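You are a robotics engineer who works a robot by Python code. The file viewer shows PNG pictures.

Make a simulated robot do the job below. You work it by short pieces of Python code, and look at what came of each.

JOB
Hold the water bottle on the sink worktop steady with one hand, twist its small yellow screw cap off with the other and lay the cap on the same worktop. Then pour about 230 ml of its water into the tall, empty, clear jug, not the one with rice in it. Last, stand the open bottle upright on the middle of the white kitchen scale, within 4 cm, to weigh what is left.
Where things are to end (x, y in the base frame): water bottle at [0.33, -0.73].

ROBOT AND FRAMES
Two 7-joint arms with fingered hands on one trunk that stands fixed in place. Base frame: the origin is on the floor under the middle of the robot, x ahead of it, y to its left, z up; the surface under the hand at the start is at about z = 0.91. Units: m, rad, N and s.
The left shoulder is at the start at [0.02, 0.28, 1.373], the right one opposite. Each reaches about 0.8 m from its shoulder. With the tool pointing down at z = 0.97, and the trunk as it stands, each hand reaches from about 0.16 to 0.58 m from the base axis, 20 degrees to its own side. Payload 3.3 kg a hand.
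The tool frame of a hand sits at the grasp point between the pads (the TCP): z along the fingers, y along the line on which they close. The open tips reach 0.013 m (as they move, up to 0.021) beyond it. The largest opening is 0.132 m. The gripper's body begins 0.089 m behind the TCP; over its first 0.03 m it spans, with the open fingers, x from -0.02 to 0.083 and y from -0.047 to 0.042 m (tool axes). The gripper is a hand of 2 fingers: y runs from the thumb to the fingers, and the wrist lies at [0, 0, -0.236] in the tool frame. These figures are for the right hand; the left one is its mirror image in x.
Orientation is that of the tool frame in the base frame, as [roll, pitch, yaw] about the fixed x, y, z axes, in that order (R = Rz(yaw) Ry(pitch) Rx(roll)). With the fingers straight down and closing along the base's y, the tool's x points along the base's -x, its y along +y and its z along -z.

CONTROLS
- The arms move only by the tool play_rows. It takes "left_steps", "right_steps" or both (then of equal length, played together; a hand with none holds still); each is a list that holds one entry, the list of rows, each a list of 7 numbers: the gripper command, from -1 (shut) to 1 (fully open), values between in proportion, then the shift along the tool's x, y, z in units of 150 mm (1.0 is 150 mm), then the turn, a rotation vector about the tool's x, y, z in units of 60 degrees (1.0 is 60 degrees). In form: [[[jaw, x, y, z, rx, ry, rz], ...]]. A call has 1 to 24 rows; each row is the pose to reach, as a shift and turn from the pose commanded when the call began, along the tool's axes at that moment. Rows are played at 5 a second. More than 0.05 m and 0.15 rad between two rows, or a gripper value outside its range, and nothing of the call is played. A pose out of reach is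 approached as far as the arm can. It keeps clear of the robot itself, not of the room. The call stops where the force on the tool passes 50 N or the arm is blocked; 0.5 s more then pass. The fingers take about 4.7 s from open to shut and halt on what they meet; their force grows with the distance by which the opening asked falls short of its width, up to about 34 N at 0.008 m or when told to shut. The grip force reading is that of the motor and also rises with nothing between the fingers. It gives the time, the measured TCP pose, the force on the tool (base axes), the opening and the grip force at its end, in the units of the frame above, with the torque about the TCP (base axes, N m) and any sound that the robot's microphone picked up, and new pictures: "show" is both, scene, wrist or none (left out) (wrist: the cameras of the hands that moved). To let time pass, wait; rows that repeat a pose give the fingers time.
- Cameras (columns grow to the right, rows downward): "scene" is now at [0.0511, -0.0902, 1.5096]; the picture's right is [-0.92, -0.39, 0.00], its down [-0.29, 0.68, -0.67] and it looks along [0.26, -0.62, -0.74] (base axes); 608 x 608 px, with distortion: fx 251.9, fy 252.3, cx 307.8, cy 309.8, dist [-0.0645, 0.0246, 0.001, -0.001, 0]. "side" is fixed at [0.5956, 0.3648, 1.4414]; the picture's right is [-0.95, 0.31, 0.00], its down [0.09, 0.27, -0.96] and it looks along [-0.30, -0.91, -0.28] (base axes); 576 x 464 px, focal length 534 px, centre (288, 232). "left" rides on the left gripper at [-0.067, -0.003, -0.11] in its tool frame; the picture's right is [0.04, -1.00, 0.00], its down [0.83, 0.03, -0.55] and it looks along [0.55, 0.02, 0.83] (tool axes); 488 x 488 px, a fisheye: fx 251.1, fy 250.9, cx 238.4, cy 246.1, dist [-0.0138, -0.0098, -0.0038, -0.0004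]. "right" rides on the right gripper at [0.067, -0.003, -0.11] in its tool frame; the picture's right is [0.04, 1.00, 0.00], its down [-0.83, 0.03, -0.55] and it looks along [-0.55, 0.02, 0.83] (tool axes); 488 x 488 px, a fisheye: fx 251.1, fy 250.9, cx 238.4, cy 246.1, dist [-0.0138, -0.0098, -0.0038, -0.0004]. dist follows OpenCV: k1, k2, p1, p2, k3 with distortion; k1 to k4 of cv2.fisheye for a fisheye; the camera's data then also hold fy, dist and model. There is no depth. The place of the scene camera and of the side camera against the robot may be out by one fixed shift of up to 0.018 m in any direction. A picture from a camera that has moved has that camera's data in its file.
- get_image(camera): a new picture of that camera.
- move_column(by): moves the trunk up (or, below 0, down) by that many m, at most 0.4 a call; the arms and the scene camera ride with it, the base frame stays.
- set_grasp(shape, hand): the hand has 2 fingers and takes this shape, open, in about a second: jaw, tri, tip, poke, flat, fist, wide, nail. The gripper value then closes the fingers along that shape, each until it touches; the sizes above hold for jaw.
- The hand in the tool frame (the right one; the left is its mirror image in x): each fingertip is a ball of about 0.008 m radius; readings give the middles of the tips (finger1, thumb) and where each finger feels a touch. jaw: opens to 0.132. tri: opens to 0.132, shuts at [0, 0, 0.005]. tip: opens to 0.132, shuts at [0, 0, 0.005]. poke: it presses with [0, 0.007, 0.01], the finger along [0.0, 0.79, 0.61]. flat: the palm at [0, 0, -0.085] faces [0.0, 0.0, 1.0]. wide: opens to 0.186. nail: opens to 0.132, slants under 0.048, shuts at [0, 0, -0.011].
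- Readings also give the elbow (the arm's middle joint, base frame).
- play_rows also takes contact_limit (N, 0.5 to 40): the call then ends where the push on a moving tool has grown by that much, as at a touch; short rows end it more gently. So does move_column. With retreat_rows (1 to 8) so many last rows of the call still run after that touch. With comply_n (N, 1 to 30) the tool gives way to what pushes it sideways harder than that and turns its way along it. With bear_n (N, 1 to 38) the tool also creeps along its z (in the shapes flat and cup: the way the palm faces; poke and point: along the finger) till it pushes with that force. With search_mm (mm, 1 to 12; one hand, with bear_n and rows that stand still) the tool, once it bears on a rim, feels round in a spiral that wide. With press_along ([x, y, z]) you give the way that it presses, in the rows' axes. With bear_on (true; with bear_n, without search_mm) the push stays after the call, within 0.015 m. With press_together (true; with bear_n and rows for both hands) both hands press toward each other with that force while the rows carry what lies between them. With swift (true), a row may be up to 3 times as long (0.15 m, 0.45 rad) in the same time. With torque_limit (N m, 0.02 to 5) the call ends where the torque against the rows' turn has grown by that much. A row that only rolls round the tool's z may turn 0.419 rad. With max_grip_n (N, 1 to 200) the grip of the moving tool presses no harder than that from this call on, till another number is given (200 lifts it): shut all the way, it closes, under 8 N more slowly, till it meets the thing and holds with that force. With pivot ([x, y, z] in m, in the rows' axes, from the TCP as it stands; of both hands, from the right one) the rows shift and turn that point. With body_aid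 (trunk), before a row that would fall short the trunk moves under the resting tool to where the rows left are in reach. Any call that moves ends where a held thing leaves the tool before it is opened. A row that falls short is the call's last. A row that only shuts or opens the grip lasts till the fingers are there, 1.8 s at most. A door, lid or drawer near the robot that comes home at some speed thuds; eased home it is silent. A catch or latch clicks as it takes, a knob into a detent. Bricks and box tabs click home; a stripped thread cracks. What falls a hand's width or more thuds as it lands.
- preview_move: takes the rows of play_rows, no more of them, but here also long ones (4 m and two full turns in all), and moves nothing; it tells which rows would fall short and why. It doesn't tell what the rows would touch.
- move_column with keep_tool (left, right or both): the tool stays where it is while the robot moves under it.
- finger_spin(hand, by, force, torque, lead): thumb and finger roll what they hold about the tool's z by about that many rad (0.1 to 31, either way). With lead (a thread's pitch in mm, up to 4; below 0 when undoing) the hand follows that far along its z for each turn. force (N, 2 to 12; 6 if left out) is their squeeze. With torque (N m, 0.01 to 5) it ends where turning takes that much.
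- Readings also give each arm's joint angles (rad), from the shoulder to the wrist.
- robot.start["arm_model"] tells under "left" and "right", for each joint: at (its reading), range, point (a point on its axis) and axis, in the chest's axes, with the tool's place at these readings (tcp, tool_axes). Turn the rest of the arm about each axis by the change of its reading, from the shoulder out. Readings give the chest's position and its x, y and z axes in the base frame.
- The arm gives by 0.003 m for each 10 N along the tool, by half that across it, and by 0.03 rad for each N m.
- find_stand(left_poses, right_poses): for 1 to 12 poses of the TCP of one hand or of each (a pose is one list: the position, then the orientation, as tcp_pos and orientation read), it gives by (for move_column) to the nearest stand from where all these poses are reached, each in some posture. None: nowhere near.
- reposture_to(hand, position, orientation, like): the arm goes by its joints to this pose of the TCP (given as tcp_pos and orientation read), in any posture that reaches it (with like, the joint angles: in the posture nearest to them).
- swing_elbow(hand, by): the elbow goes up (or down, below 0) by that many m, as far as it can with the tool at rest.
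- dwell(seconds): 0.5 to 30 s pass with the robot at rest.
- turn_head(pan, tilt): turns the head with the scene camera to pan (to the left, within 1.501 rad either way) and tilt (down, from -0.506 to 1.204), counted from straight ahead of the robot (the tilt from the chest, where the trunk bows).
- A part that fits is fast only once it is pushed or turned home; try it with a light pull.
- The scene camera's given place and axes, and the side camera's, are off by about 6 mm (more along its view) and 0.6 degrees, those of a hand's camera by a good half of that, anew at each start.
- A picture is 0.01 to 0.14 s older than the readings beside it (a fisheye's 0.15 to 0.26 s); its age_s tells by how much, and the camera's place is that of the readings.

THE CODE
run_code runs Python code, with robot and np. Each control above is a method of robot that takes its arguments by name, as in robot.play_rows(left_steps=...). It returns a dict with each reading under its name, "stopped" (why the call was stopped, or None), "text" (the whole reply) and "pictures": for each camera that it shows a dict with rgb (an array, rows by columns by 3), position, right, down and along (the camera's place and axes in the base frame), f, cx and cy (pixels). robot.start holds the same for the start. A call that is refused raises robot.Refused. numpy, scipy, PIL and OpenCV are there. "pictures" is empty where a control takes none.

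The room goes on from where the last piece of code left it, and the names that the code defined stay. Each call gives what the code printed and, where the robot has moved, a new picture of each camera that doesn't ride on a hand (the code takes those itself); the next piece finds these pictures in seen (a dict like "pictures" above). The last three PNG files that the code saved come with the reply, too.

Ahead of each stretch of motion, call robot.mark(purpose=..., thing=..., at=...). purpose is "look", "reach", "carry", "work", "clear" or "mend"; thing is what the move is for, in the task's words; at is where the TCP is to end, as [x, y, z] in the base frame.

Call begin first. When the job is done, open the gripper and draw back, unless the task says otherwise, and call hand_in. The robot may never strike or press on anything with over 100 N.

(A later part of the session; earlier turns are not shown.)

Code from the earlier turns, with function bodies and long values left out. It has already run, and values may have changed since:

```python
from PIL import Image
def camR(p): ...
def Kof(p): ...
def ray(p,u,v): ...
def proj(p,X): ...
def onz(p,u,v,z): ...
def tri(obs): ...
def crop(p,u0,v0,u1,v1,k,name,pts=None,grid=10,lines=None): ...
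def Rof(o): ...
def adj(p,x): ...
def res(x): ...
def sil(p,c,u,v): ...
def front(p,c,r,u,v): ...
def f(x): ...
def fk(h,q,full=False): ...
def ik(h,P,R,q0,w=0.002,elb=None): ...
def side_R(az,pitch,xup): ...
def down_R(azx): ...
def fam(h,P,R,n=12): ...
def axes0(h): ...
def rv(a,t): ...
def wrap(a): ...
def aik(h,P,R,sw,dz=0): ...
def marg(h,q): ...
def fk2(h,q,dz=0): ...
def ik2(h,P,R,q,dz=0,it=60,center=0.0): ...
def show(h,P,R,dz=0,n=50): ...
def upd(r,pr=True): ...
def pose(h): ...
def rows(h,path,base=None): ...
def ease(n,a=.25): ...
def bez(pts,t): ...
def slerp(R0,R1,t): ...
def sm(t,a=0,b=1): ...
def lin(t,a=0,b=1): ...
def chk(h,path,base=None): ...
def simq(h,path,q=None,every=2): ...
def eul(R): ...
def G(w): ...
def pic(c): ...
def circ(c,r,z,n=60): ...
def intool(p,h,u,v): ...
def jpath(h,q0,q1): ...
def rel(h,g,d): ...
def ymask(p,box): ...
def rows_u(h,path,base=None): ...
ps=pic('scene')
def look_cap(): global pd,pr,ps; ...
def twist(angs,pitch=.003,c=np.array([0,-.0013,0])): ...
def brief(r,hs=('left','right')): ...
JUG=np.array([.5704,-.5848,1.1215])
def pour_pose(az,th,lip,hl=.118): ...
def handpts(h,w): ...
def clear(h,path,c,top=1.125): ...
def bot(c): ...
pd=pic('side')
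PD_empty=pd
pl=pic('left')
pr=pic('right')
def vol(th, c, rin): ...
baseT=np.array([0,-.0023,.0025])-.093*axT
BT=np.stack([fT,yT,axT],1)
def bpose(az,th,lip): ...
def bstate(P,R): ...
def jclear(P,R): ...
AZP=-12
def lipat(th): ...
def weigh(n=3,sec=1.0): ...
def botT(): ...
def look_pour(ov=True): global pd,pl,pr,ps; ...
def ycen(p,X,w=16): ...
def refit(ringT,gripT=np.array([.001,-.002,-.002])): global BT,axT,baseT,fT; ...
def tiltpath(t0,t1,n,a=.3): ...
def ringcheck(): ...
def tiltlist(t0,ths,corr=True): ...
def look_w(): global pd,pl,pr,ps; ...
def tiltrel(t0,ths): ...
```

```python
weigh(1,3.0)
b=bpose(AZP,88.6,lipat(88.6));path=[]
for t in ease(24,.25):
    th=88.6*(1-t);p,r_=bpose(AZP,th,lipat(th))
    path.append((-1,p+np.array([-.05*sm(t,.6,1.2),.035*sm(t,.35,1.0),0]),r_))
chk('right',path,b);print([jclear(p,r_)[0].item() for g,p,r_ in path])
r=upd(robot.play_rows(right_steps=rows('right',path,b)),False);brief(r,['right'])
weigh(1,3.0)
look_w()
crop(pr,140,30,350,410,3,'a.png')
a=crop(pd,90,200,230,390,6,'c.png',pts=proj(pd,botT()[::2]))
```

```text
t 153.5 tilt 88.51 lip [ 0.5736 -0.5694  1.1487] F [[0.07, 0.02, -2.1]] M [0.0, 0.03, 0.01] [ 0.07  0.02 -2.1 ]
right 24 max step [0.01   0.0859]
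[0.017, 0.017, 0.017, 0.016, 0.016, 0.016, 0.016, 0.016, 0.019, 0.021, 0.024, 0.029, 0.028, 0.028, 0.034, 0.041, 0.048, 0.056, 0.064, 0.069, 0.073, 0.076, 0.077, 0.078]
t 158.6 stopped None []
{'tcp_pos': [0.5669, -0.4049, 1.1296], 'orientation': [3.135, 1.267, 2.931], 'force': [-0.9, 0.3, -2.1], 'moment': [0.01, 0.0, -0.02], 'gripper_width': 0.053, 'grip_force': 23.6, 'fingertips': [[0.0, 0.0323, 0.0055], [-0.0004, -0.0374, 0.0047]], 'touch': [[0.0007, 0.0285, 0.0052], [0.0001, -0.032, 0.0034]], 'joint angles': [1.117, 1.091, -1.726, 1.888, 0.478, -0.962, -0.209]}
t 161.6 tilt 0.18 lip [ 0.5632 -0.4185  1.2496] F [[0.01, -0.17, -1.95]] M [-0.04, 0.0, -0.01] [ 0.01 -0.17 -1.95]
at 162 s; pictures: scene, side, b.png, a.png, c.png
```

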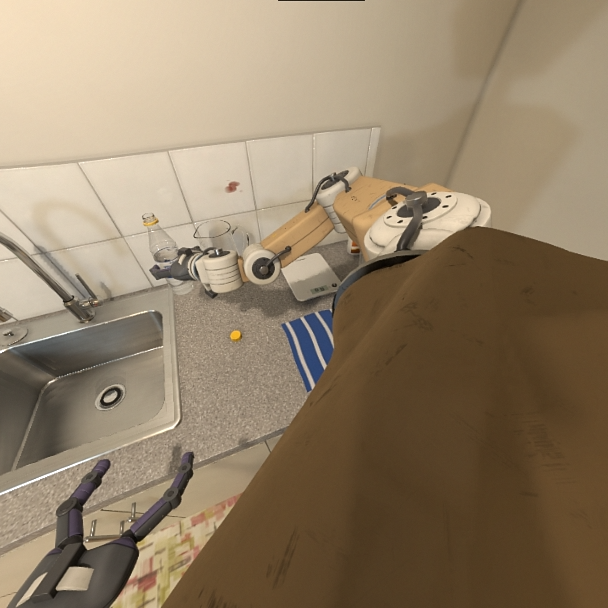

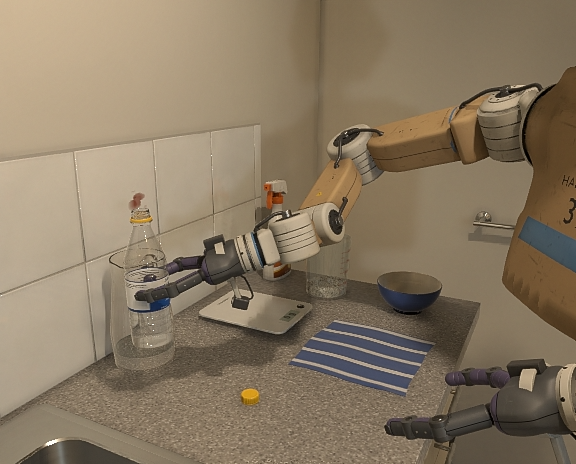

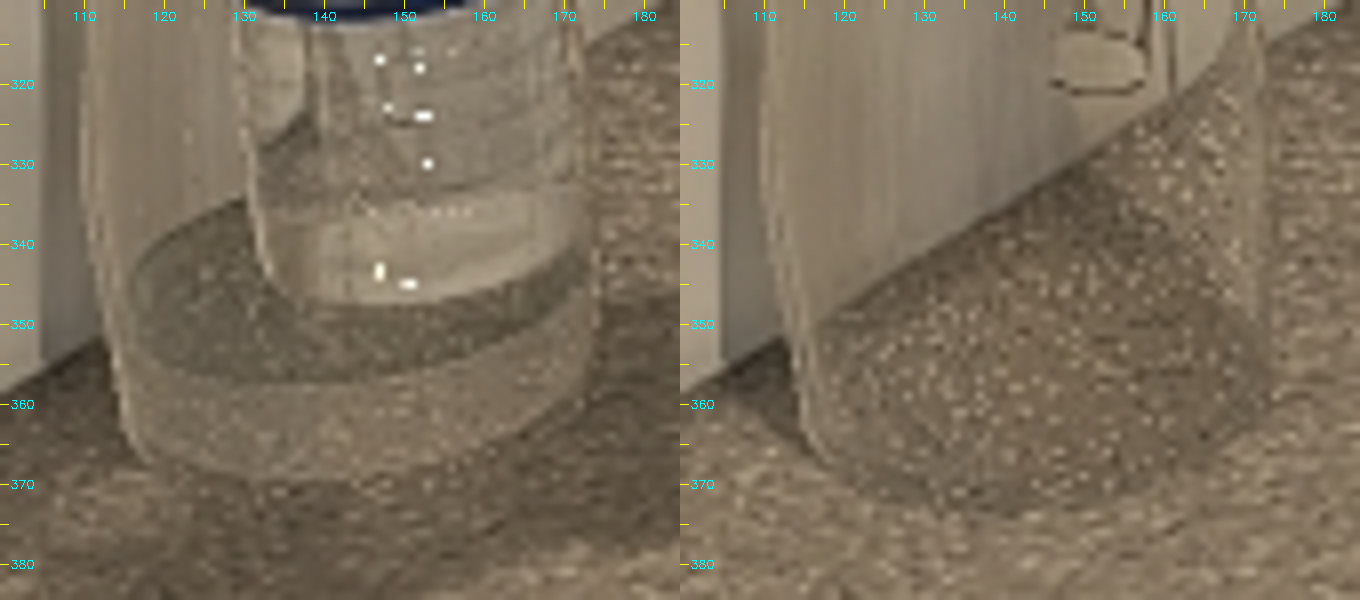

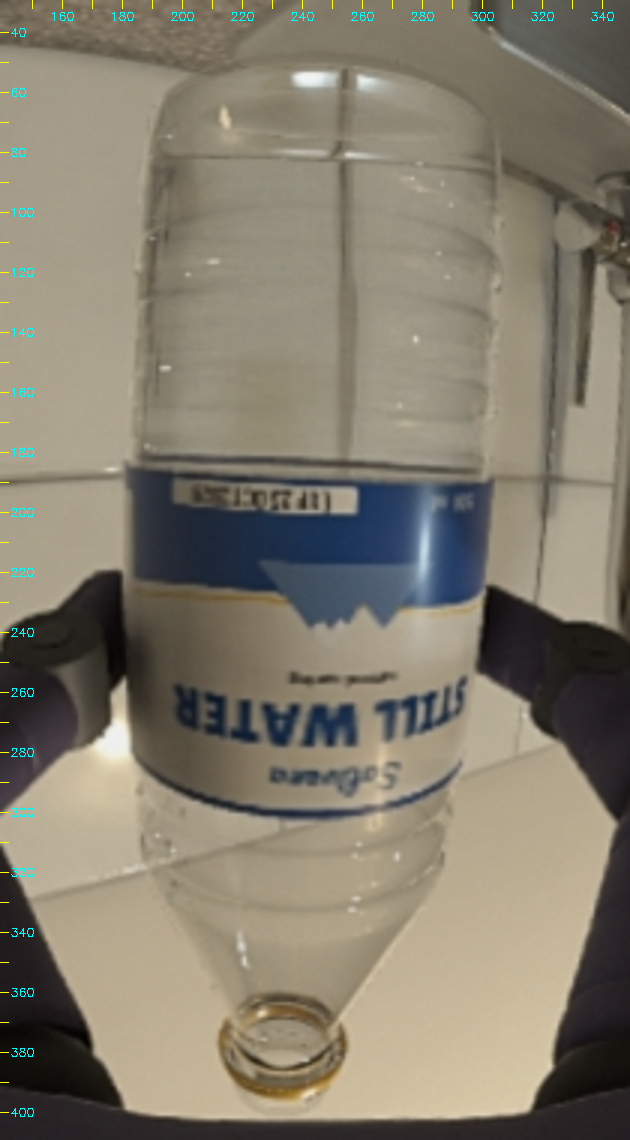

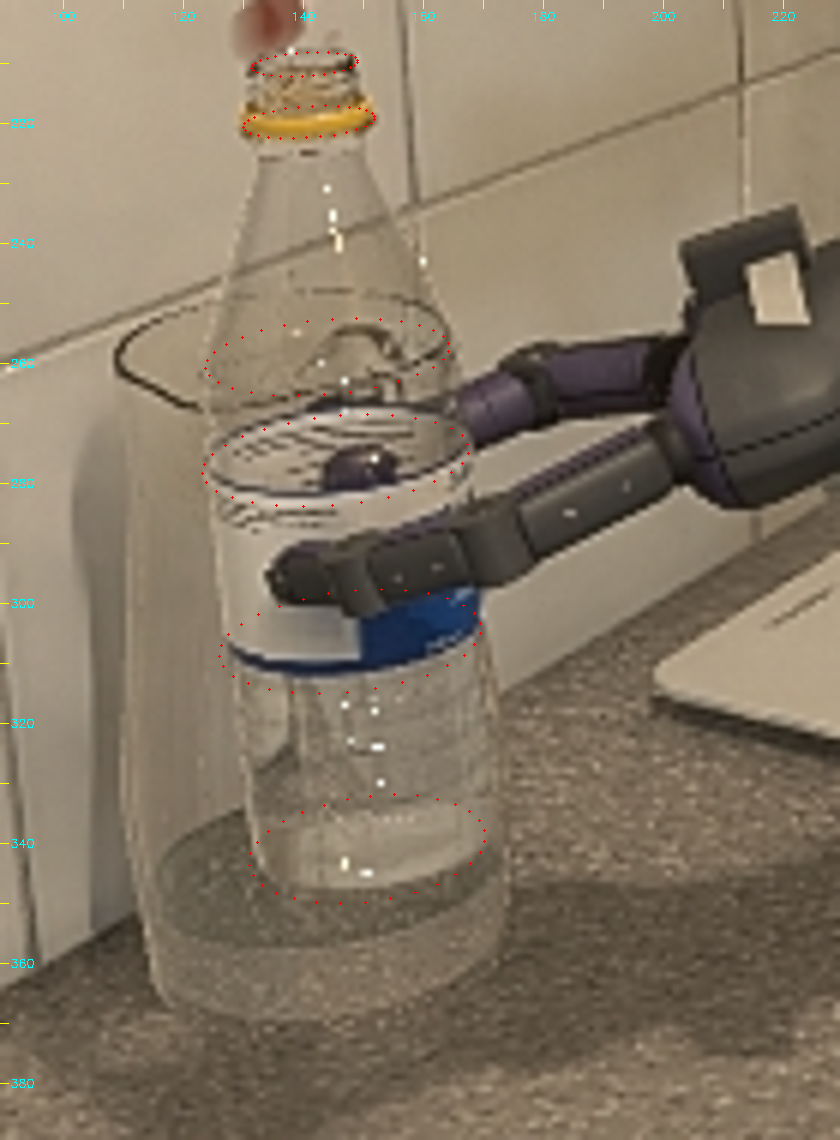

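```python
print('rice jug',onz(pd,326,289,.915),'spray',onz(pd,276,276,.91))
def stand(az,base):
    Rt=rv([0,0,1],np.radians(az))@BT.T;return np.array(base)-Rt@baseT,Rt
SC=np.array([.326,-.723]);AZS=-55
P,R=pose('right');b0=P+R@baseT;path=[]
for t in ease(24,.28):
    p,r_=stand(AZP+(AZS-AZP)*sm(t,.05,1.0),bez([b0,[.44,-.42,1.03],[.36,-.6,1.02],np.r_[SC,1.0],np.r_[SC,.944]],t))
    path.append((-1,p,r_))
chk('right',path);print([jclear(p,r_)[0].item() for g,p,r_ in path]);simq('right',path,every=4)
pe,re_=path[-1][1:]
pv=robot.preview_move(right_steps=rows('right',path[2:]+[(-1,pe-[0,0,.016],re_),(-1,pe-.09*re_[:,2],re_)]));print(pv['text'])
assert 'every row' in pv['text']
robot.mark(purpose='carry',thing='water bottle',at=[float(a) for a in pe-[0,0,.014]])
r=upd(robot.play_rows(right_steps=rows('right',path)),False);brief(r,['right'])
def look_s():
    global pr,pd,ps,pl
    pr=pic('right');pd=pic('side');ps=pic('scene');pl=pic('left');X=botT()[::2]
    crop(pr,0,0,488,488,2,'a.png',grid=20,pts=proj(pr,X))
    crop(pd,180,190,340,345,6,'b.png',pts=proj(pd,X))
    crop(pl,80,130,200,250,7,'c.png',pts=proj(pl,X))
look_s()
```

```text
rice jug [ 0.107  -0.7974  0.915 ] spray [ 0.1978 -0.9381  0.91  ]
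right 24 max step [0.0319 0.0685]
[0.077, 0.078, 0.079, 0.079, 0.081, 0.08, 0.077, 0.075, 0.076, 0.08, 0.088, 0.1, 0.113, 0.126, 0.136, 0.145, 0.153, 0.16, 0.164, 0.165, 0.165, 0.165, 0.165, 0.164]
0 [ 0.565 -0.405  1.13 ] [ 1.1   1.08 -1.71  1.88  0.48 -0.96 -0.22] [ 0.16 -0.52  1.3 ] 0.0 0.64
4 [ 0.516 -0.421  1.127] [ 0.96  1.19 -1.7   2.03  0.74 -0.95 -0.43] [ 0.13 -0.54  1.29] 0.0 0.48
8 [ 0.433 -0.499  1.118] [ 0.68  1.38 -1.68  2.16  1.13 -0.88 -0.62] [ 0.07 -0.56  1.31] 0.0 0.34
12 [ 0.372 -0.606  1.103] [ 0.47  1.5  -1.6   2.06  1.23 -0.91 -0.44] [ 0.04 -0.57  1.33] 0.0 0.24
16 [ 0.338 -0.692  1.076] [ 0.4   1.51 -1.54  1.84  1.03 -1.03 -0.08] [ 0.04 -0.57  1.33] 0.0 0.44
20 [ 0.329 -0.721  1.046] [ 0.36  1.44 -1.49  1.68  0.9  -1.06  0.09] [ 0.05 -0.57  1.31] 0.0 0.57
23 [ 0.329 -0.723  1.038] [ 0.33  1.41 -1.47  1.64  0.9  -1.05  0.1 ] [ 0.05 -0.56  1.3 ] 0.0 0.57
every row is in reach
right fingertips at the last pose, as now bent (base frame): [[0.306, -0.636, 1.063], [0.248, -0.675, 1.063]]
t 166.8 stopped None []
{'tcp_pos': [0.3257, -0.7208, 1.0362], 'orientation': [3.133, 1.271, 2.171], 'force': [-0.2, 0.2, -1.8], 'moment': [0.01, 0.0, 0.02], 'gripper_width': 0.053, 'grip_force': 24.4, 'fingertips': [[0.0, 0.0323, 0.0055], [-0.0004, -0.0374, 0.0047]], 'touch': [[0.0001, 0.0285, 0.0051], [-0.0006, -0.0323, 0.0043]], 'joint angles': [0.787, 1.422, -2.011, 1.66, 0.93, -1.1, 0.173]}
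at 167 s; pictures: scene, side, a.png, b.png, c.png
```

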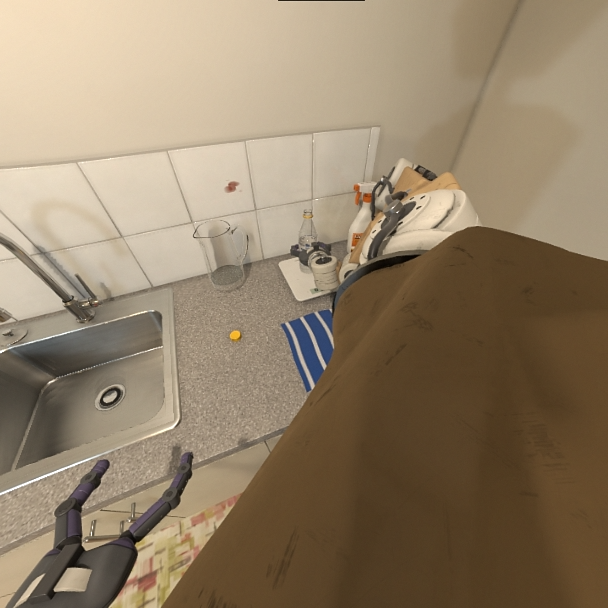

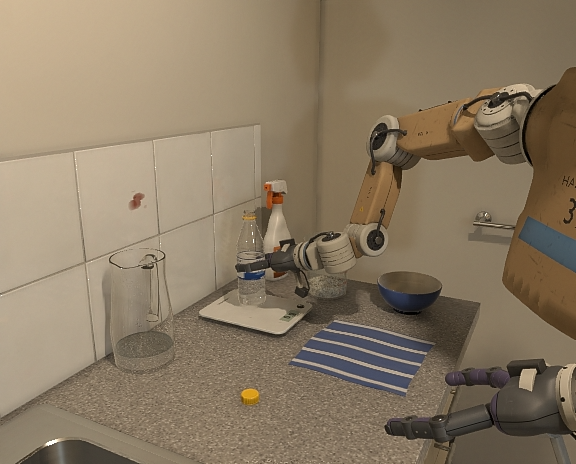

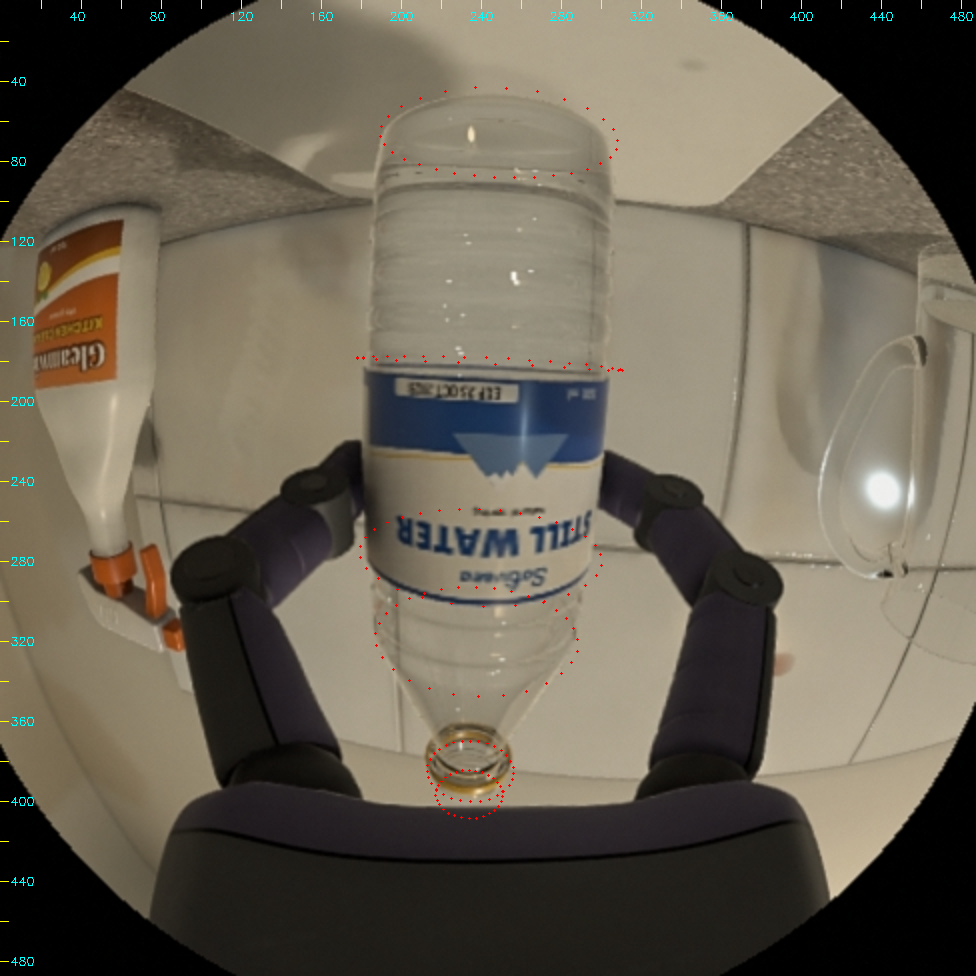

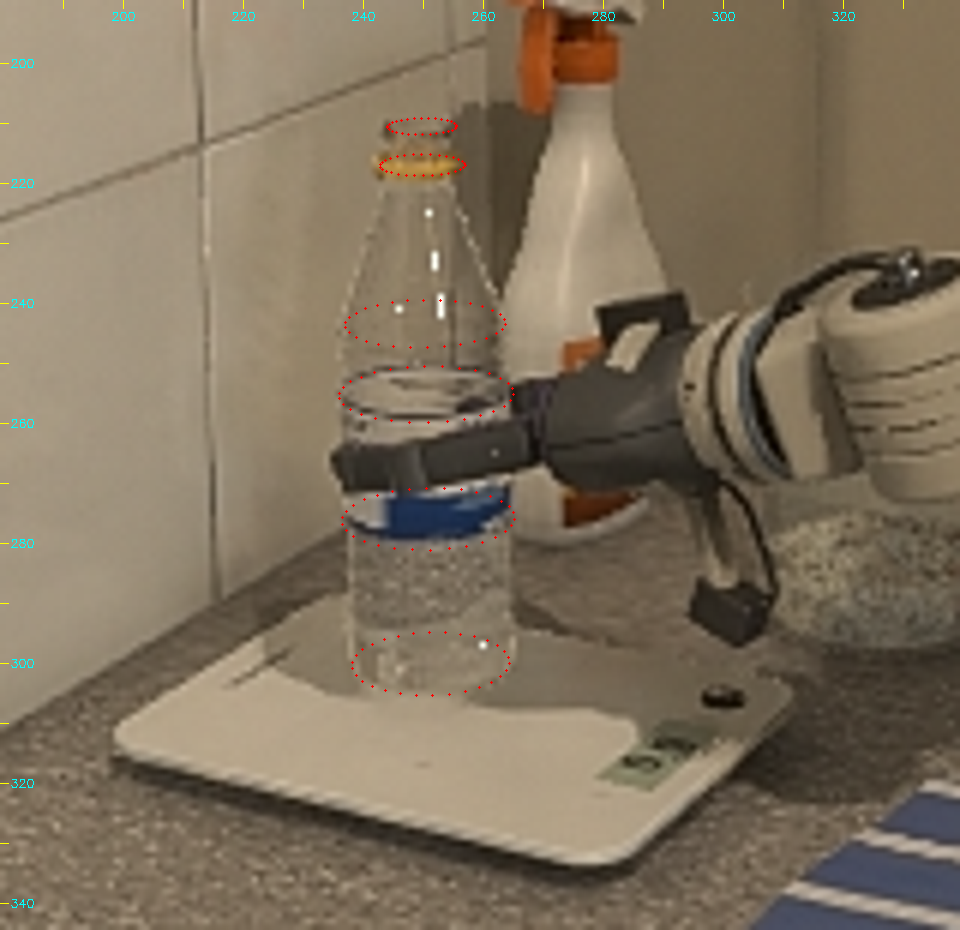

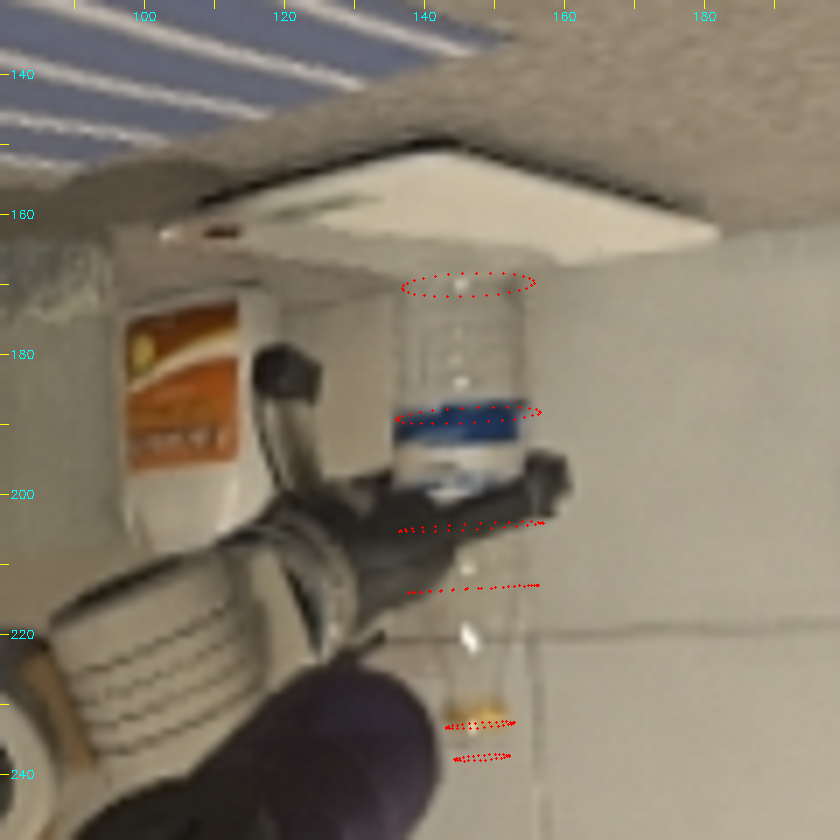

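```python
zs=np.arange(.002,.0221,.002)
r=upd(robot.play_rows(right_steps=[[rel('right',-1,[.003*lin(z,0,.006),-.002*lin(z,0,.006),-z]) for z in zs]],contact_limit=3),False);brief(r,['right'])
look_s()
crop(ps,270,230,350,310,10,'c.png')
```

```text
t 169.3 stopped stopped in row 10 (right hand): the force on the tool changed by as much as was asked; the commanded pose now lies on the row's line, as far along as the tool got []
{'tcp_pos': [0.3285, -0.7232, 1.0223], 'orientation': [3.132, 1.272, 2.171], 'force': [0.3, 0.7, 0.0], 'moment': [-0.04, -0.03, 0.0], 'gripper_width': 0.053, 'grip_force': 24.3, 'fingertips': [[0.0, 0.0323, 0.0055], [-0.0004, -0.0374, 0.0047]], 'touch': [[0.0001, 0.028, 0.0051], [-0.0001, -0.0316, 0.0035]], 'joint angles': [0.759, 1.377, -2.009, 1.595, 0.908, -1.096, 0.229]}
at 169 s; pictures: scene, side, a.png, b.png, c.png
```

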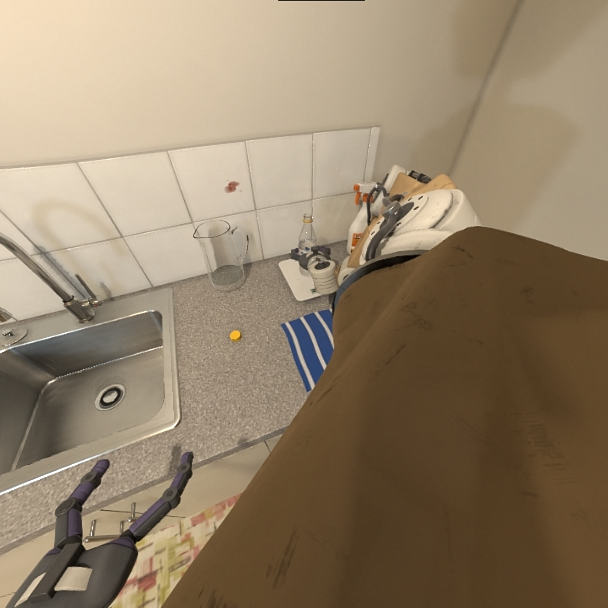

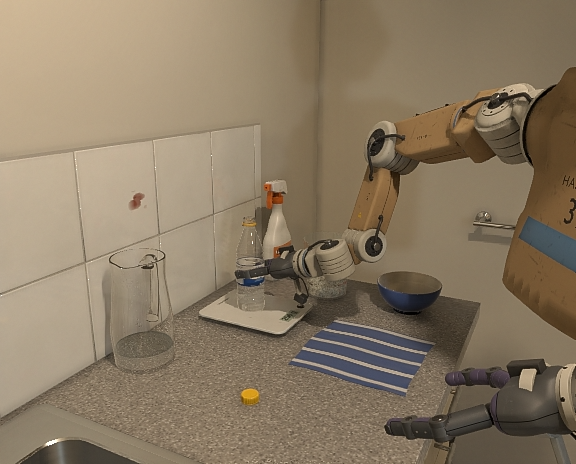

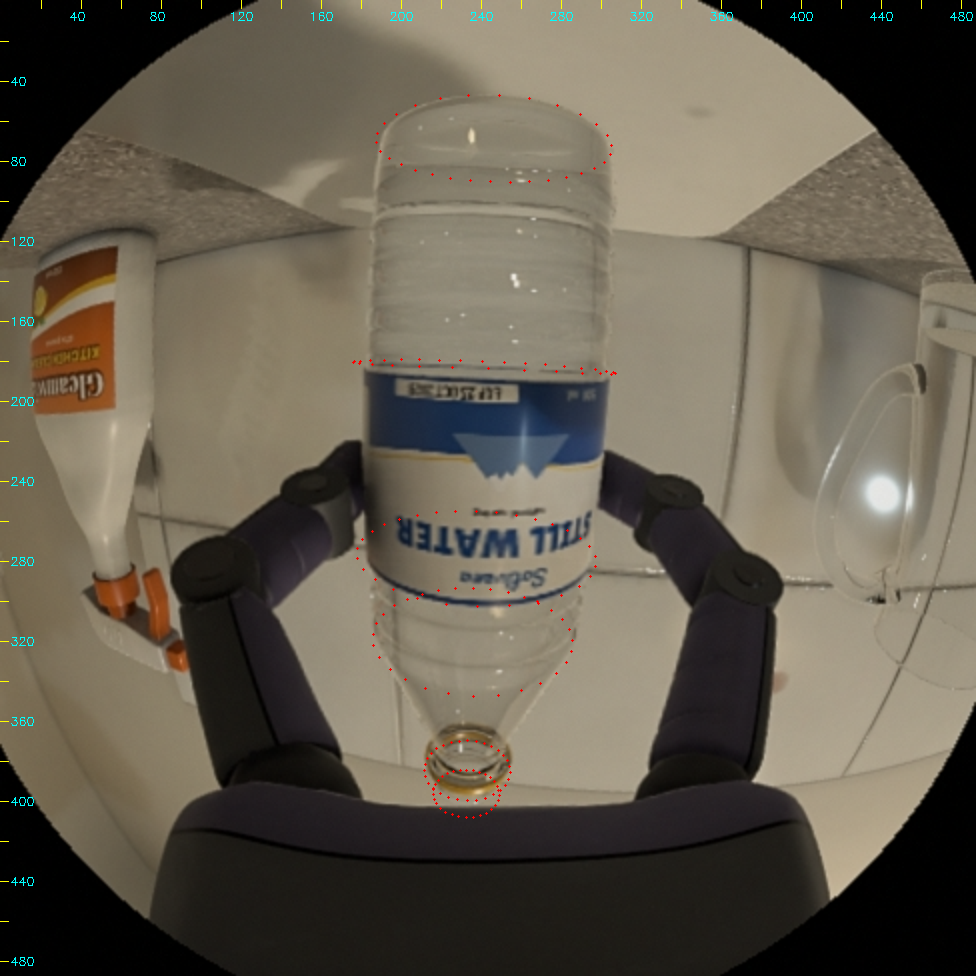

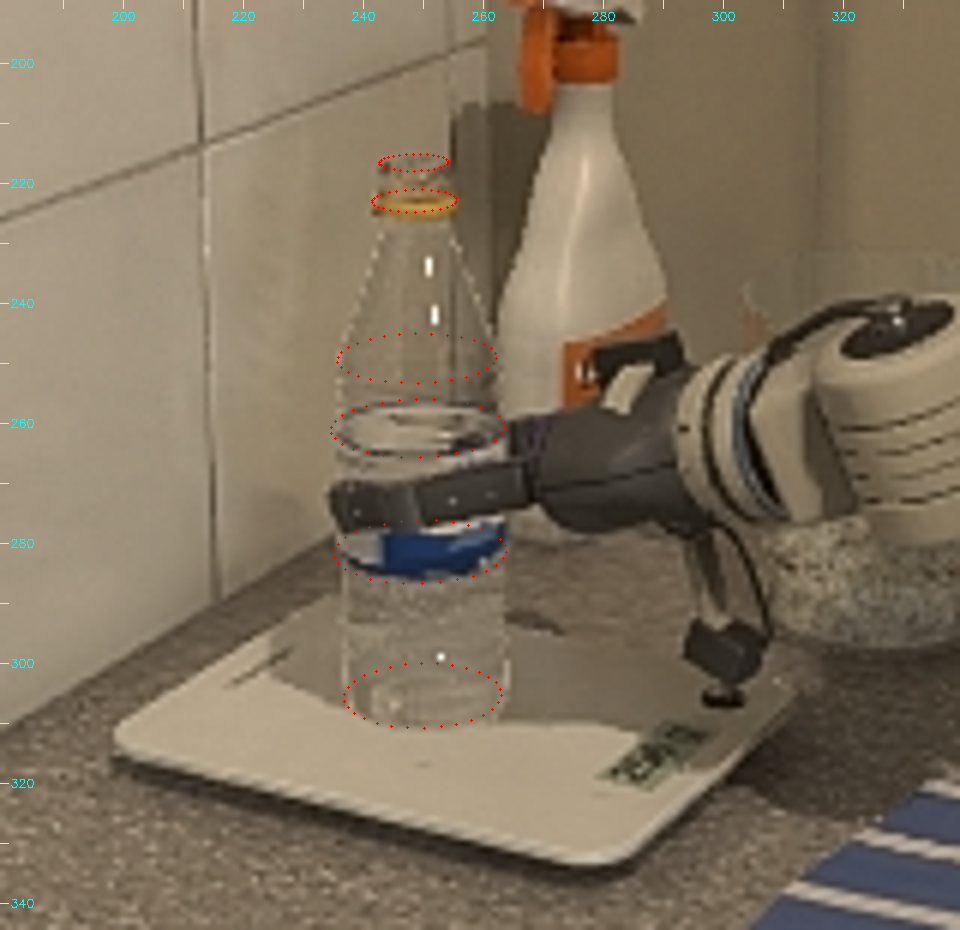

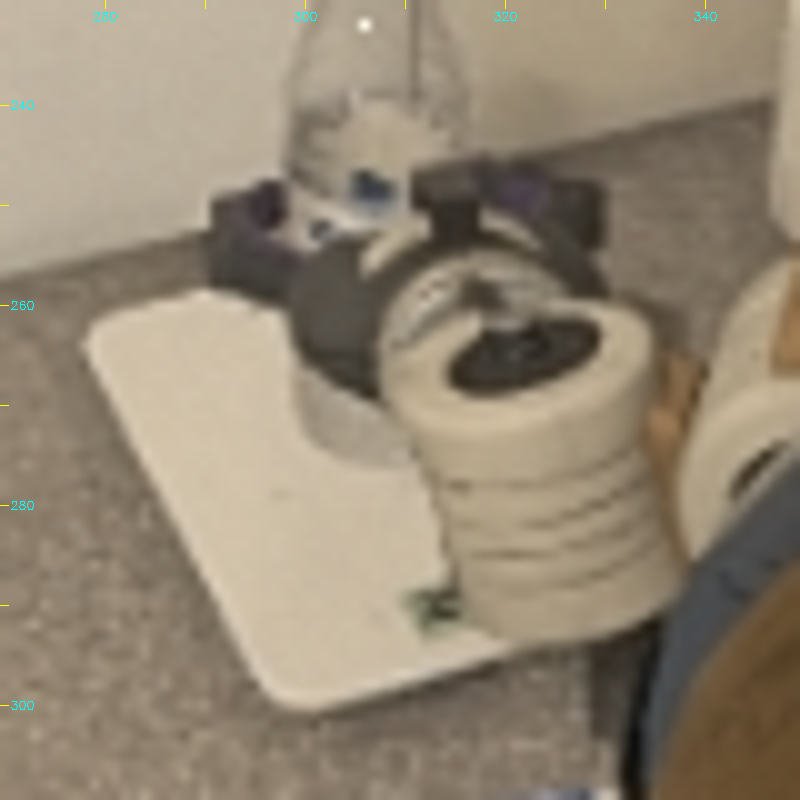

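```python
P,R=pose('right');BS=(P+R@baseT)[:2];PE=np.array([.29,-.60,1.09])
path=[(G(min(.13,.088+.005*(i+1))),bez([P,P-.09*R[:,2],PE],t),rv([0,0,1],np.radians(15)*sm(t,.3,1))@R) for i,t in enumerate(ease(12,.35))]
print(clear('right',path,BS,1.145));pv=robot.preview_move(right_steps=rows('right',path));print(pv['text']);assert 'every row' in pv['text']
robot.mark(purpose='clear',thing='water bottle',at=[float(a) for a in PE])
r=upd(robot.play_rows(right_steps=[[[G(.088),0,0,0,0,0,0]]]),False);brief(r,['right'])
assert r['right_gripper_width']>.08
r=upd(robot.play_rows(right_steps=rows('right',path,(P,R))))
pr=pic('right');pd=pic('side');ps=pic('scene');pl=pic('left')
Xr=np.r_[BS,1.13];print(tri([(p,*ycen(p,Xr,w)) for p,w in((pr,20),(pd,10),(ps,8))]))
crop(pd,90,170,490,430,3,'a.png',grid=0)
Image.fromarray(np.ascontiguousarray(pr['rgb'][::-1,::-1])).resize((976,976),Image.LANCZOS).save('b.png')
Image.fromarray(np.hstack([crop(pd,272,300,308,328,20,None,grid=0),crop(ps,300,275,336,303,20,None,grid=0)])).save('c.png')
```

```text
[[0.011 0.014 0.018 0.025 0.035 0.044 0.049 0.053 0.056 0.059 0.061 0.061]
 [0.059 0.062 0.066 0.072 0.08  0.089 0.098 0.107 0.115 0.121 0.125 0.126]]
every row is in reach
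right fingertips at the last pose, as now bent (base frame): [[0.315, -0.578, 1.088], [0.27, -0.63, 1.088]]
t 170.5 stopped None []
{'tcp_pos': [0.3286, -0.7227, 1.0221], 'orientation': [3.133, 1.269, 2.173], 'force': [0.2, -0.7, 0.0], 'mean force': [0.15, 0.36, 0.05], 'moment': [-0.01, 0.0, -0.02], 'gripper_width': 0.0895, 'grip_force': 0.0, 'fingertips': [[0.0004, 0.0522, 0.0062], [-0.0005, -0.0525, 0.0043]], 'joint angles': [0.759, 1.377, -2.009, 1.595, 0.909, -1.098, 0.227]}
time: 175.4
left_tcp_pos: [0.2949, -0.0483, 1.1013]
left_orientation: [3.112, -1.122, -1.057]
left_force: [-0.3, 0.4, -0.3]
left_moment: [-0.02, 0.02, 0.02]
left_gripper_width: 0.1018
left_grip_force: 0.1
left_shape: jaw
left_fingertips: [[-0.0002, 0.0599, 0.0059], [0.0, -0.0611, 0.0055]]
left_joint angles: [1.239, 0.457, -2.122, 2.306, 0.407, -0.826, -0.527]
left_elbow: [0.269, 0.3884, 1.27]
right_tcp_pos: [0.2904, -0.6007, 1.09]
right_orientation: [-3.137, 1.27, 2.445]
right_force: [-0.3, -1.3, 0.5]
right_moment: [-0.01, -0.03, 0.02]
right_gripper_width: 0.1302
right_grip_force: 0.1
right_shape: tip
right_fingertips: [[0.0, 0.0731, 0.0053], [0.0001, -0.0742, 0.0054]]
right_joint angles: [-0.915, 1.051, -0.113, 2.236, 1.222, -0.686, -0.892]
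right_elbow: [-0.0798, -0.5279, 1.262]
right joints allow a turn about the tool's z of: [4.014, -2.094]
trunk travel left (down, up): [-0.654, 0.106]
chest position: [0.0017, -0.0023, 1.3718]
chest axes: [[1.0, 0.0, -0.0035], [0.0, 1.0, 0.0014], [0.0035, -0.0014, 1.0]]
head pan, tilt: [-1.173, 0.836]
(array([ 0.3249, -0.7165,  1.1294]), [array([-0.8,  3.7]), array([0. , 3.6]), array([ 0. , -1.7])])
at 175 s; pictures: scene, side, a.png, b.png, c.png
```

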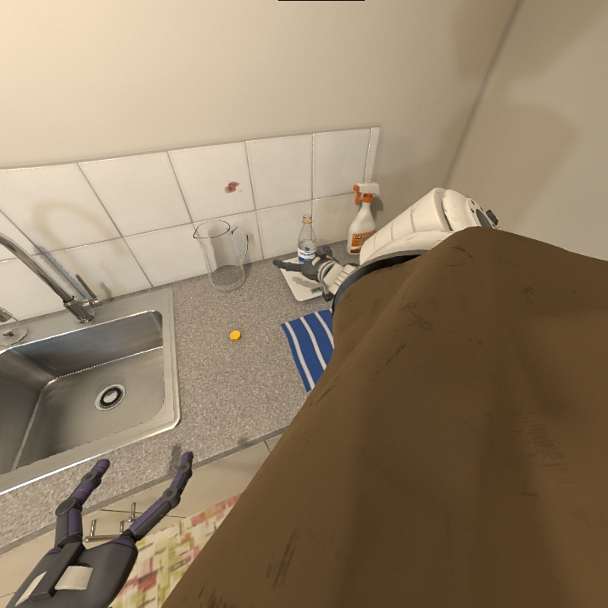

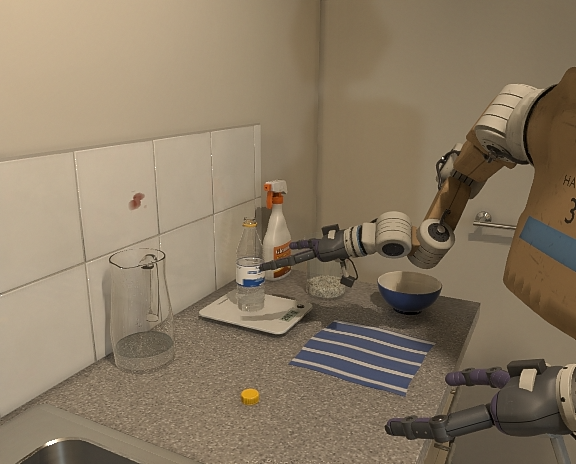

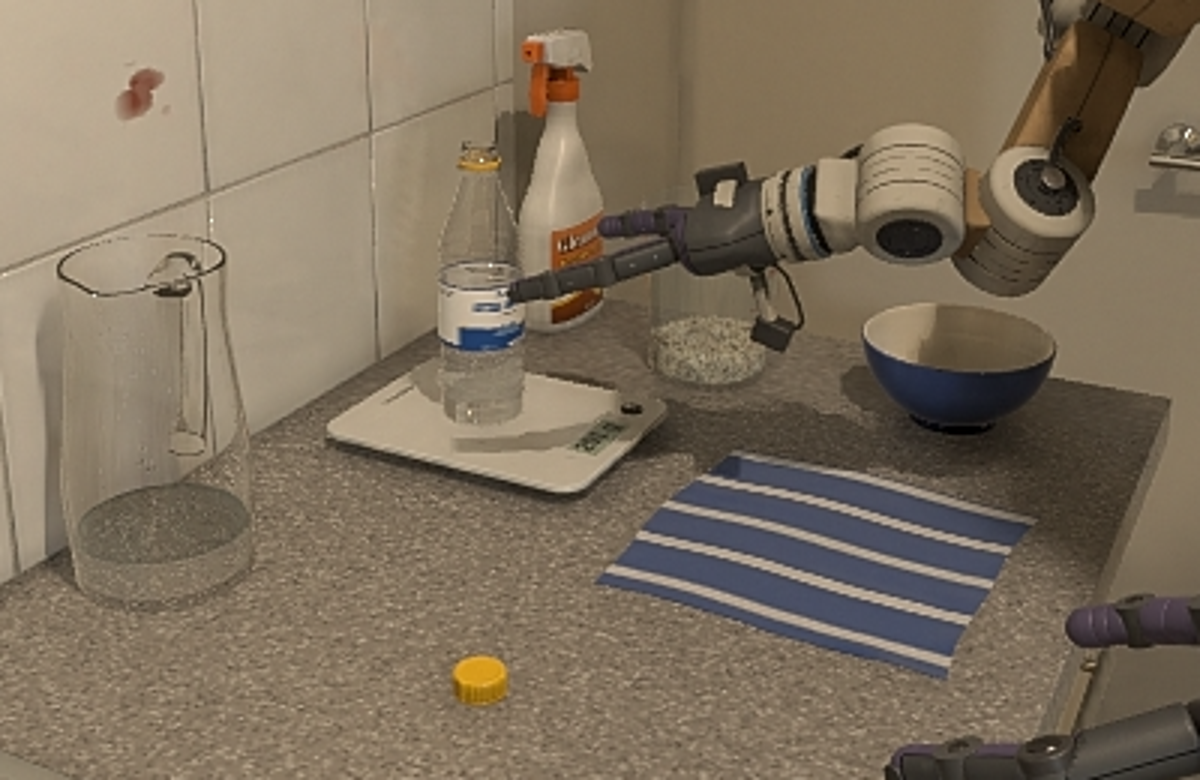

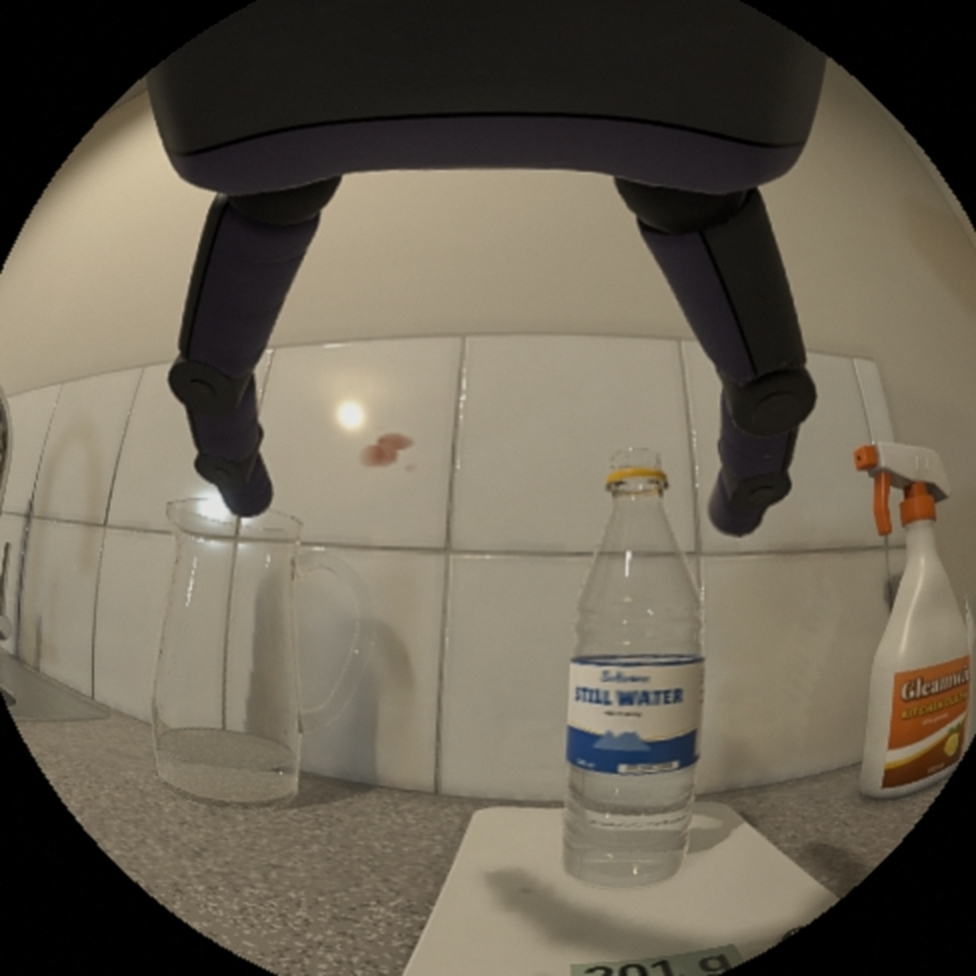

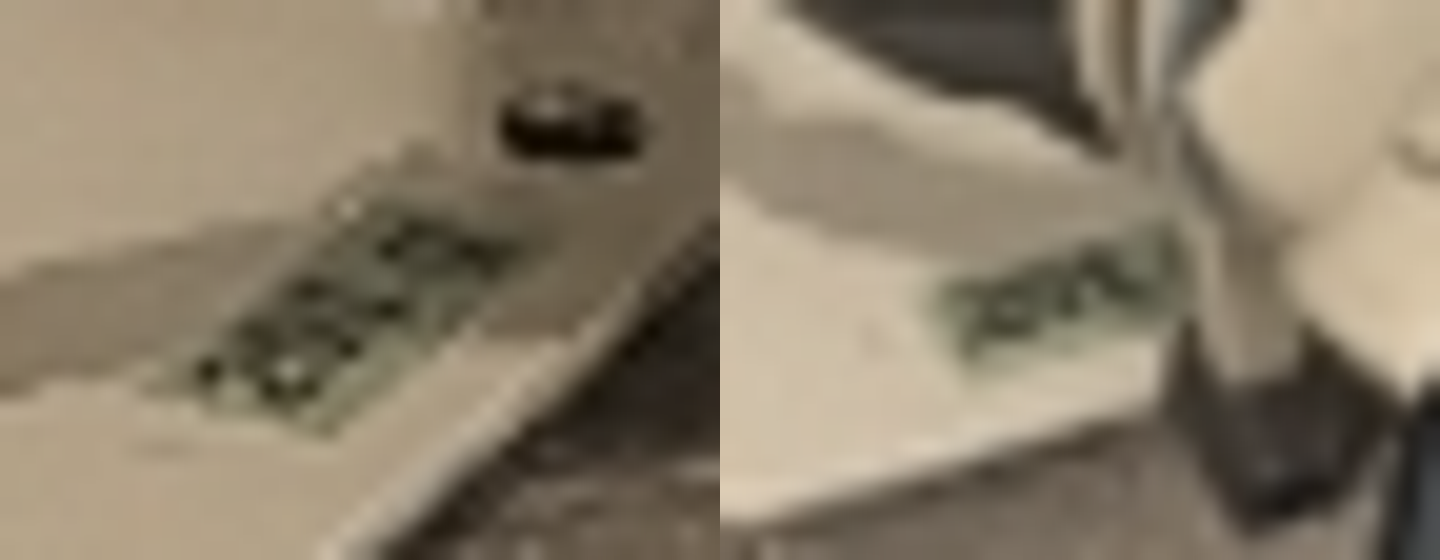

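Request:
hand_in()

```text
Handed in.
```

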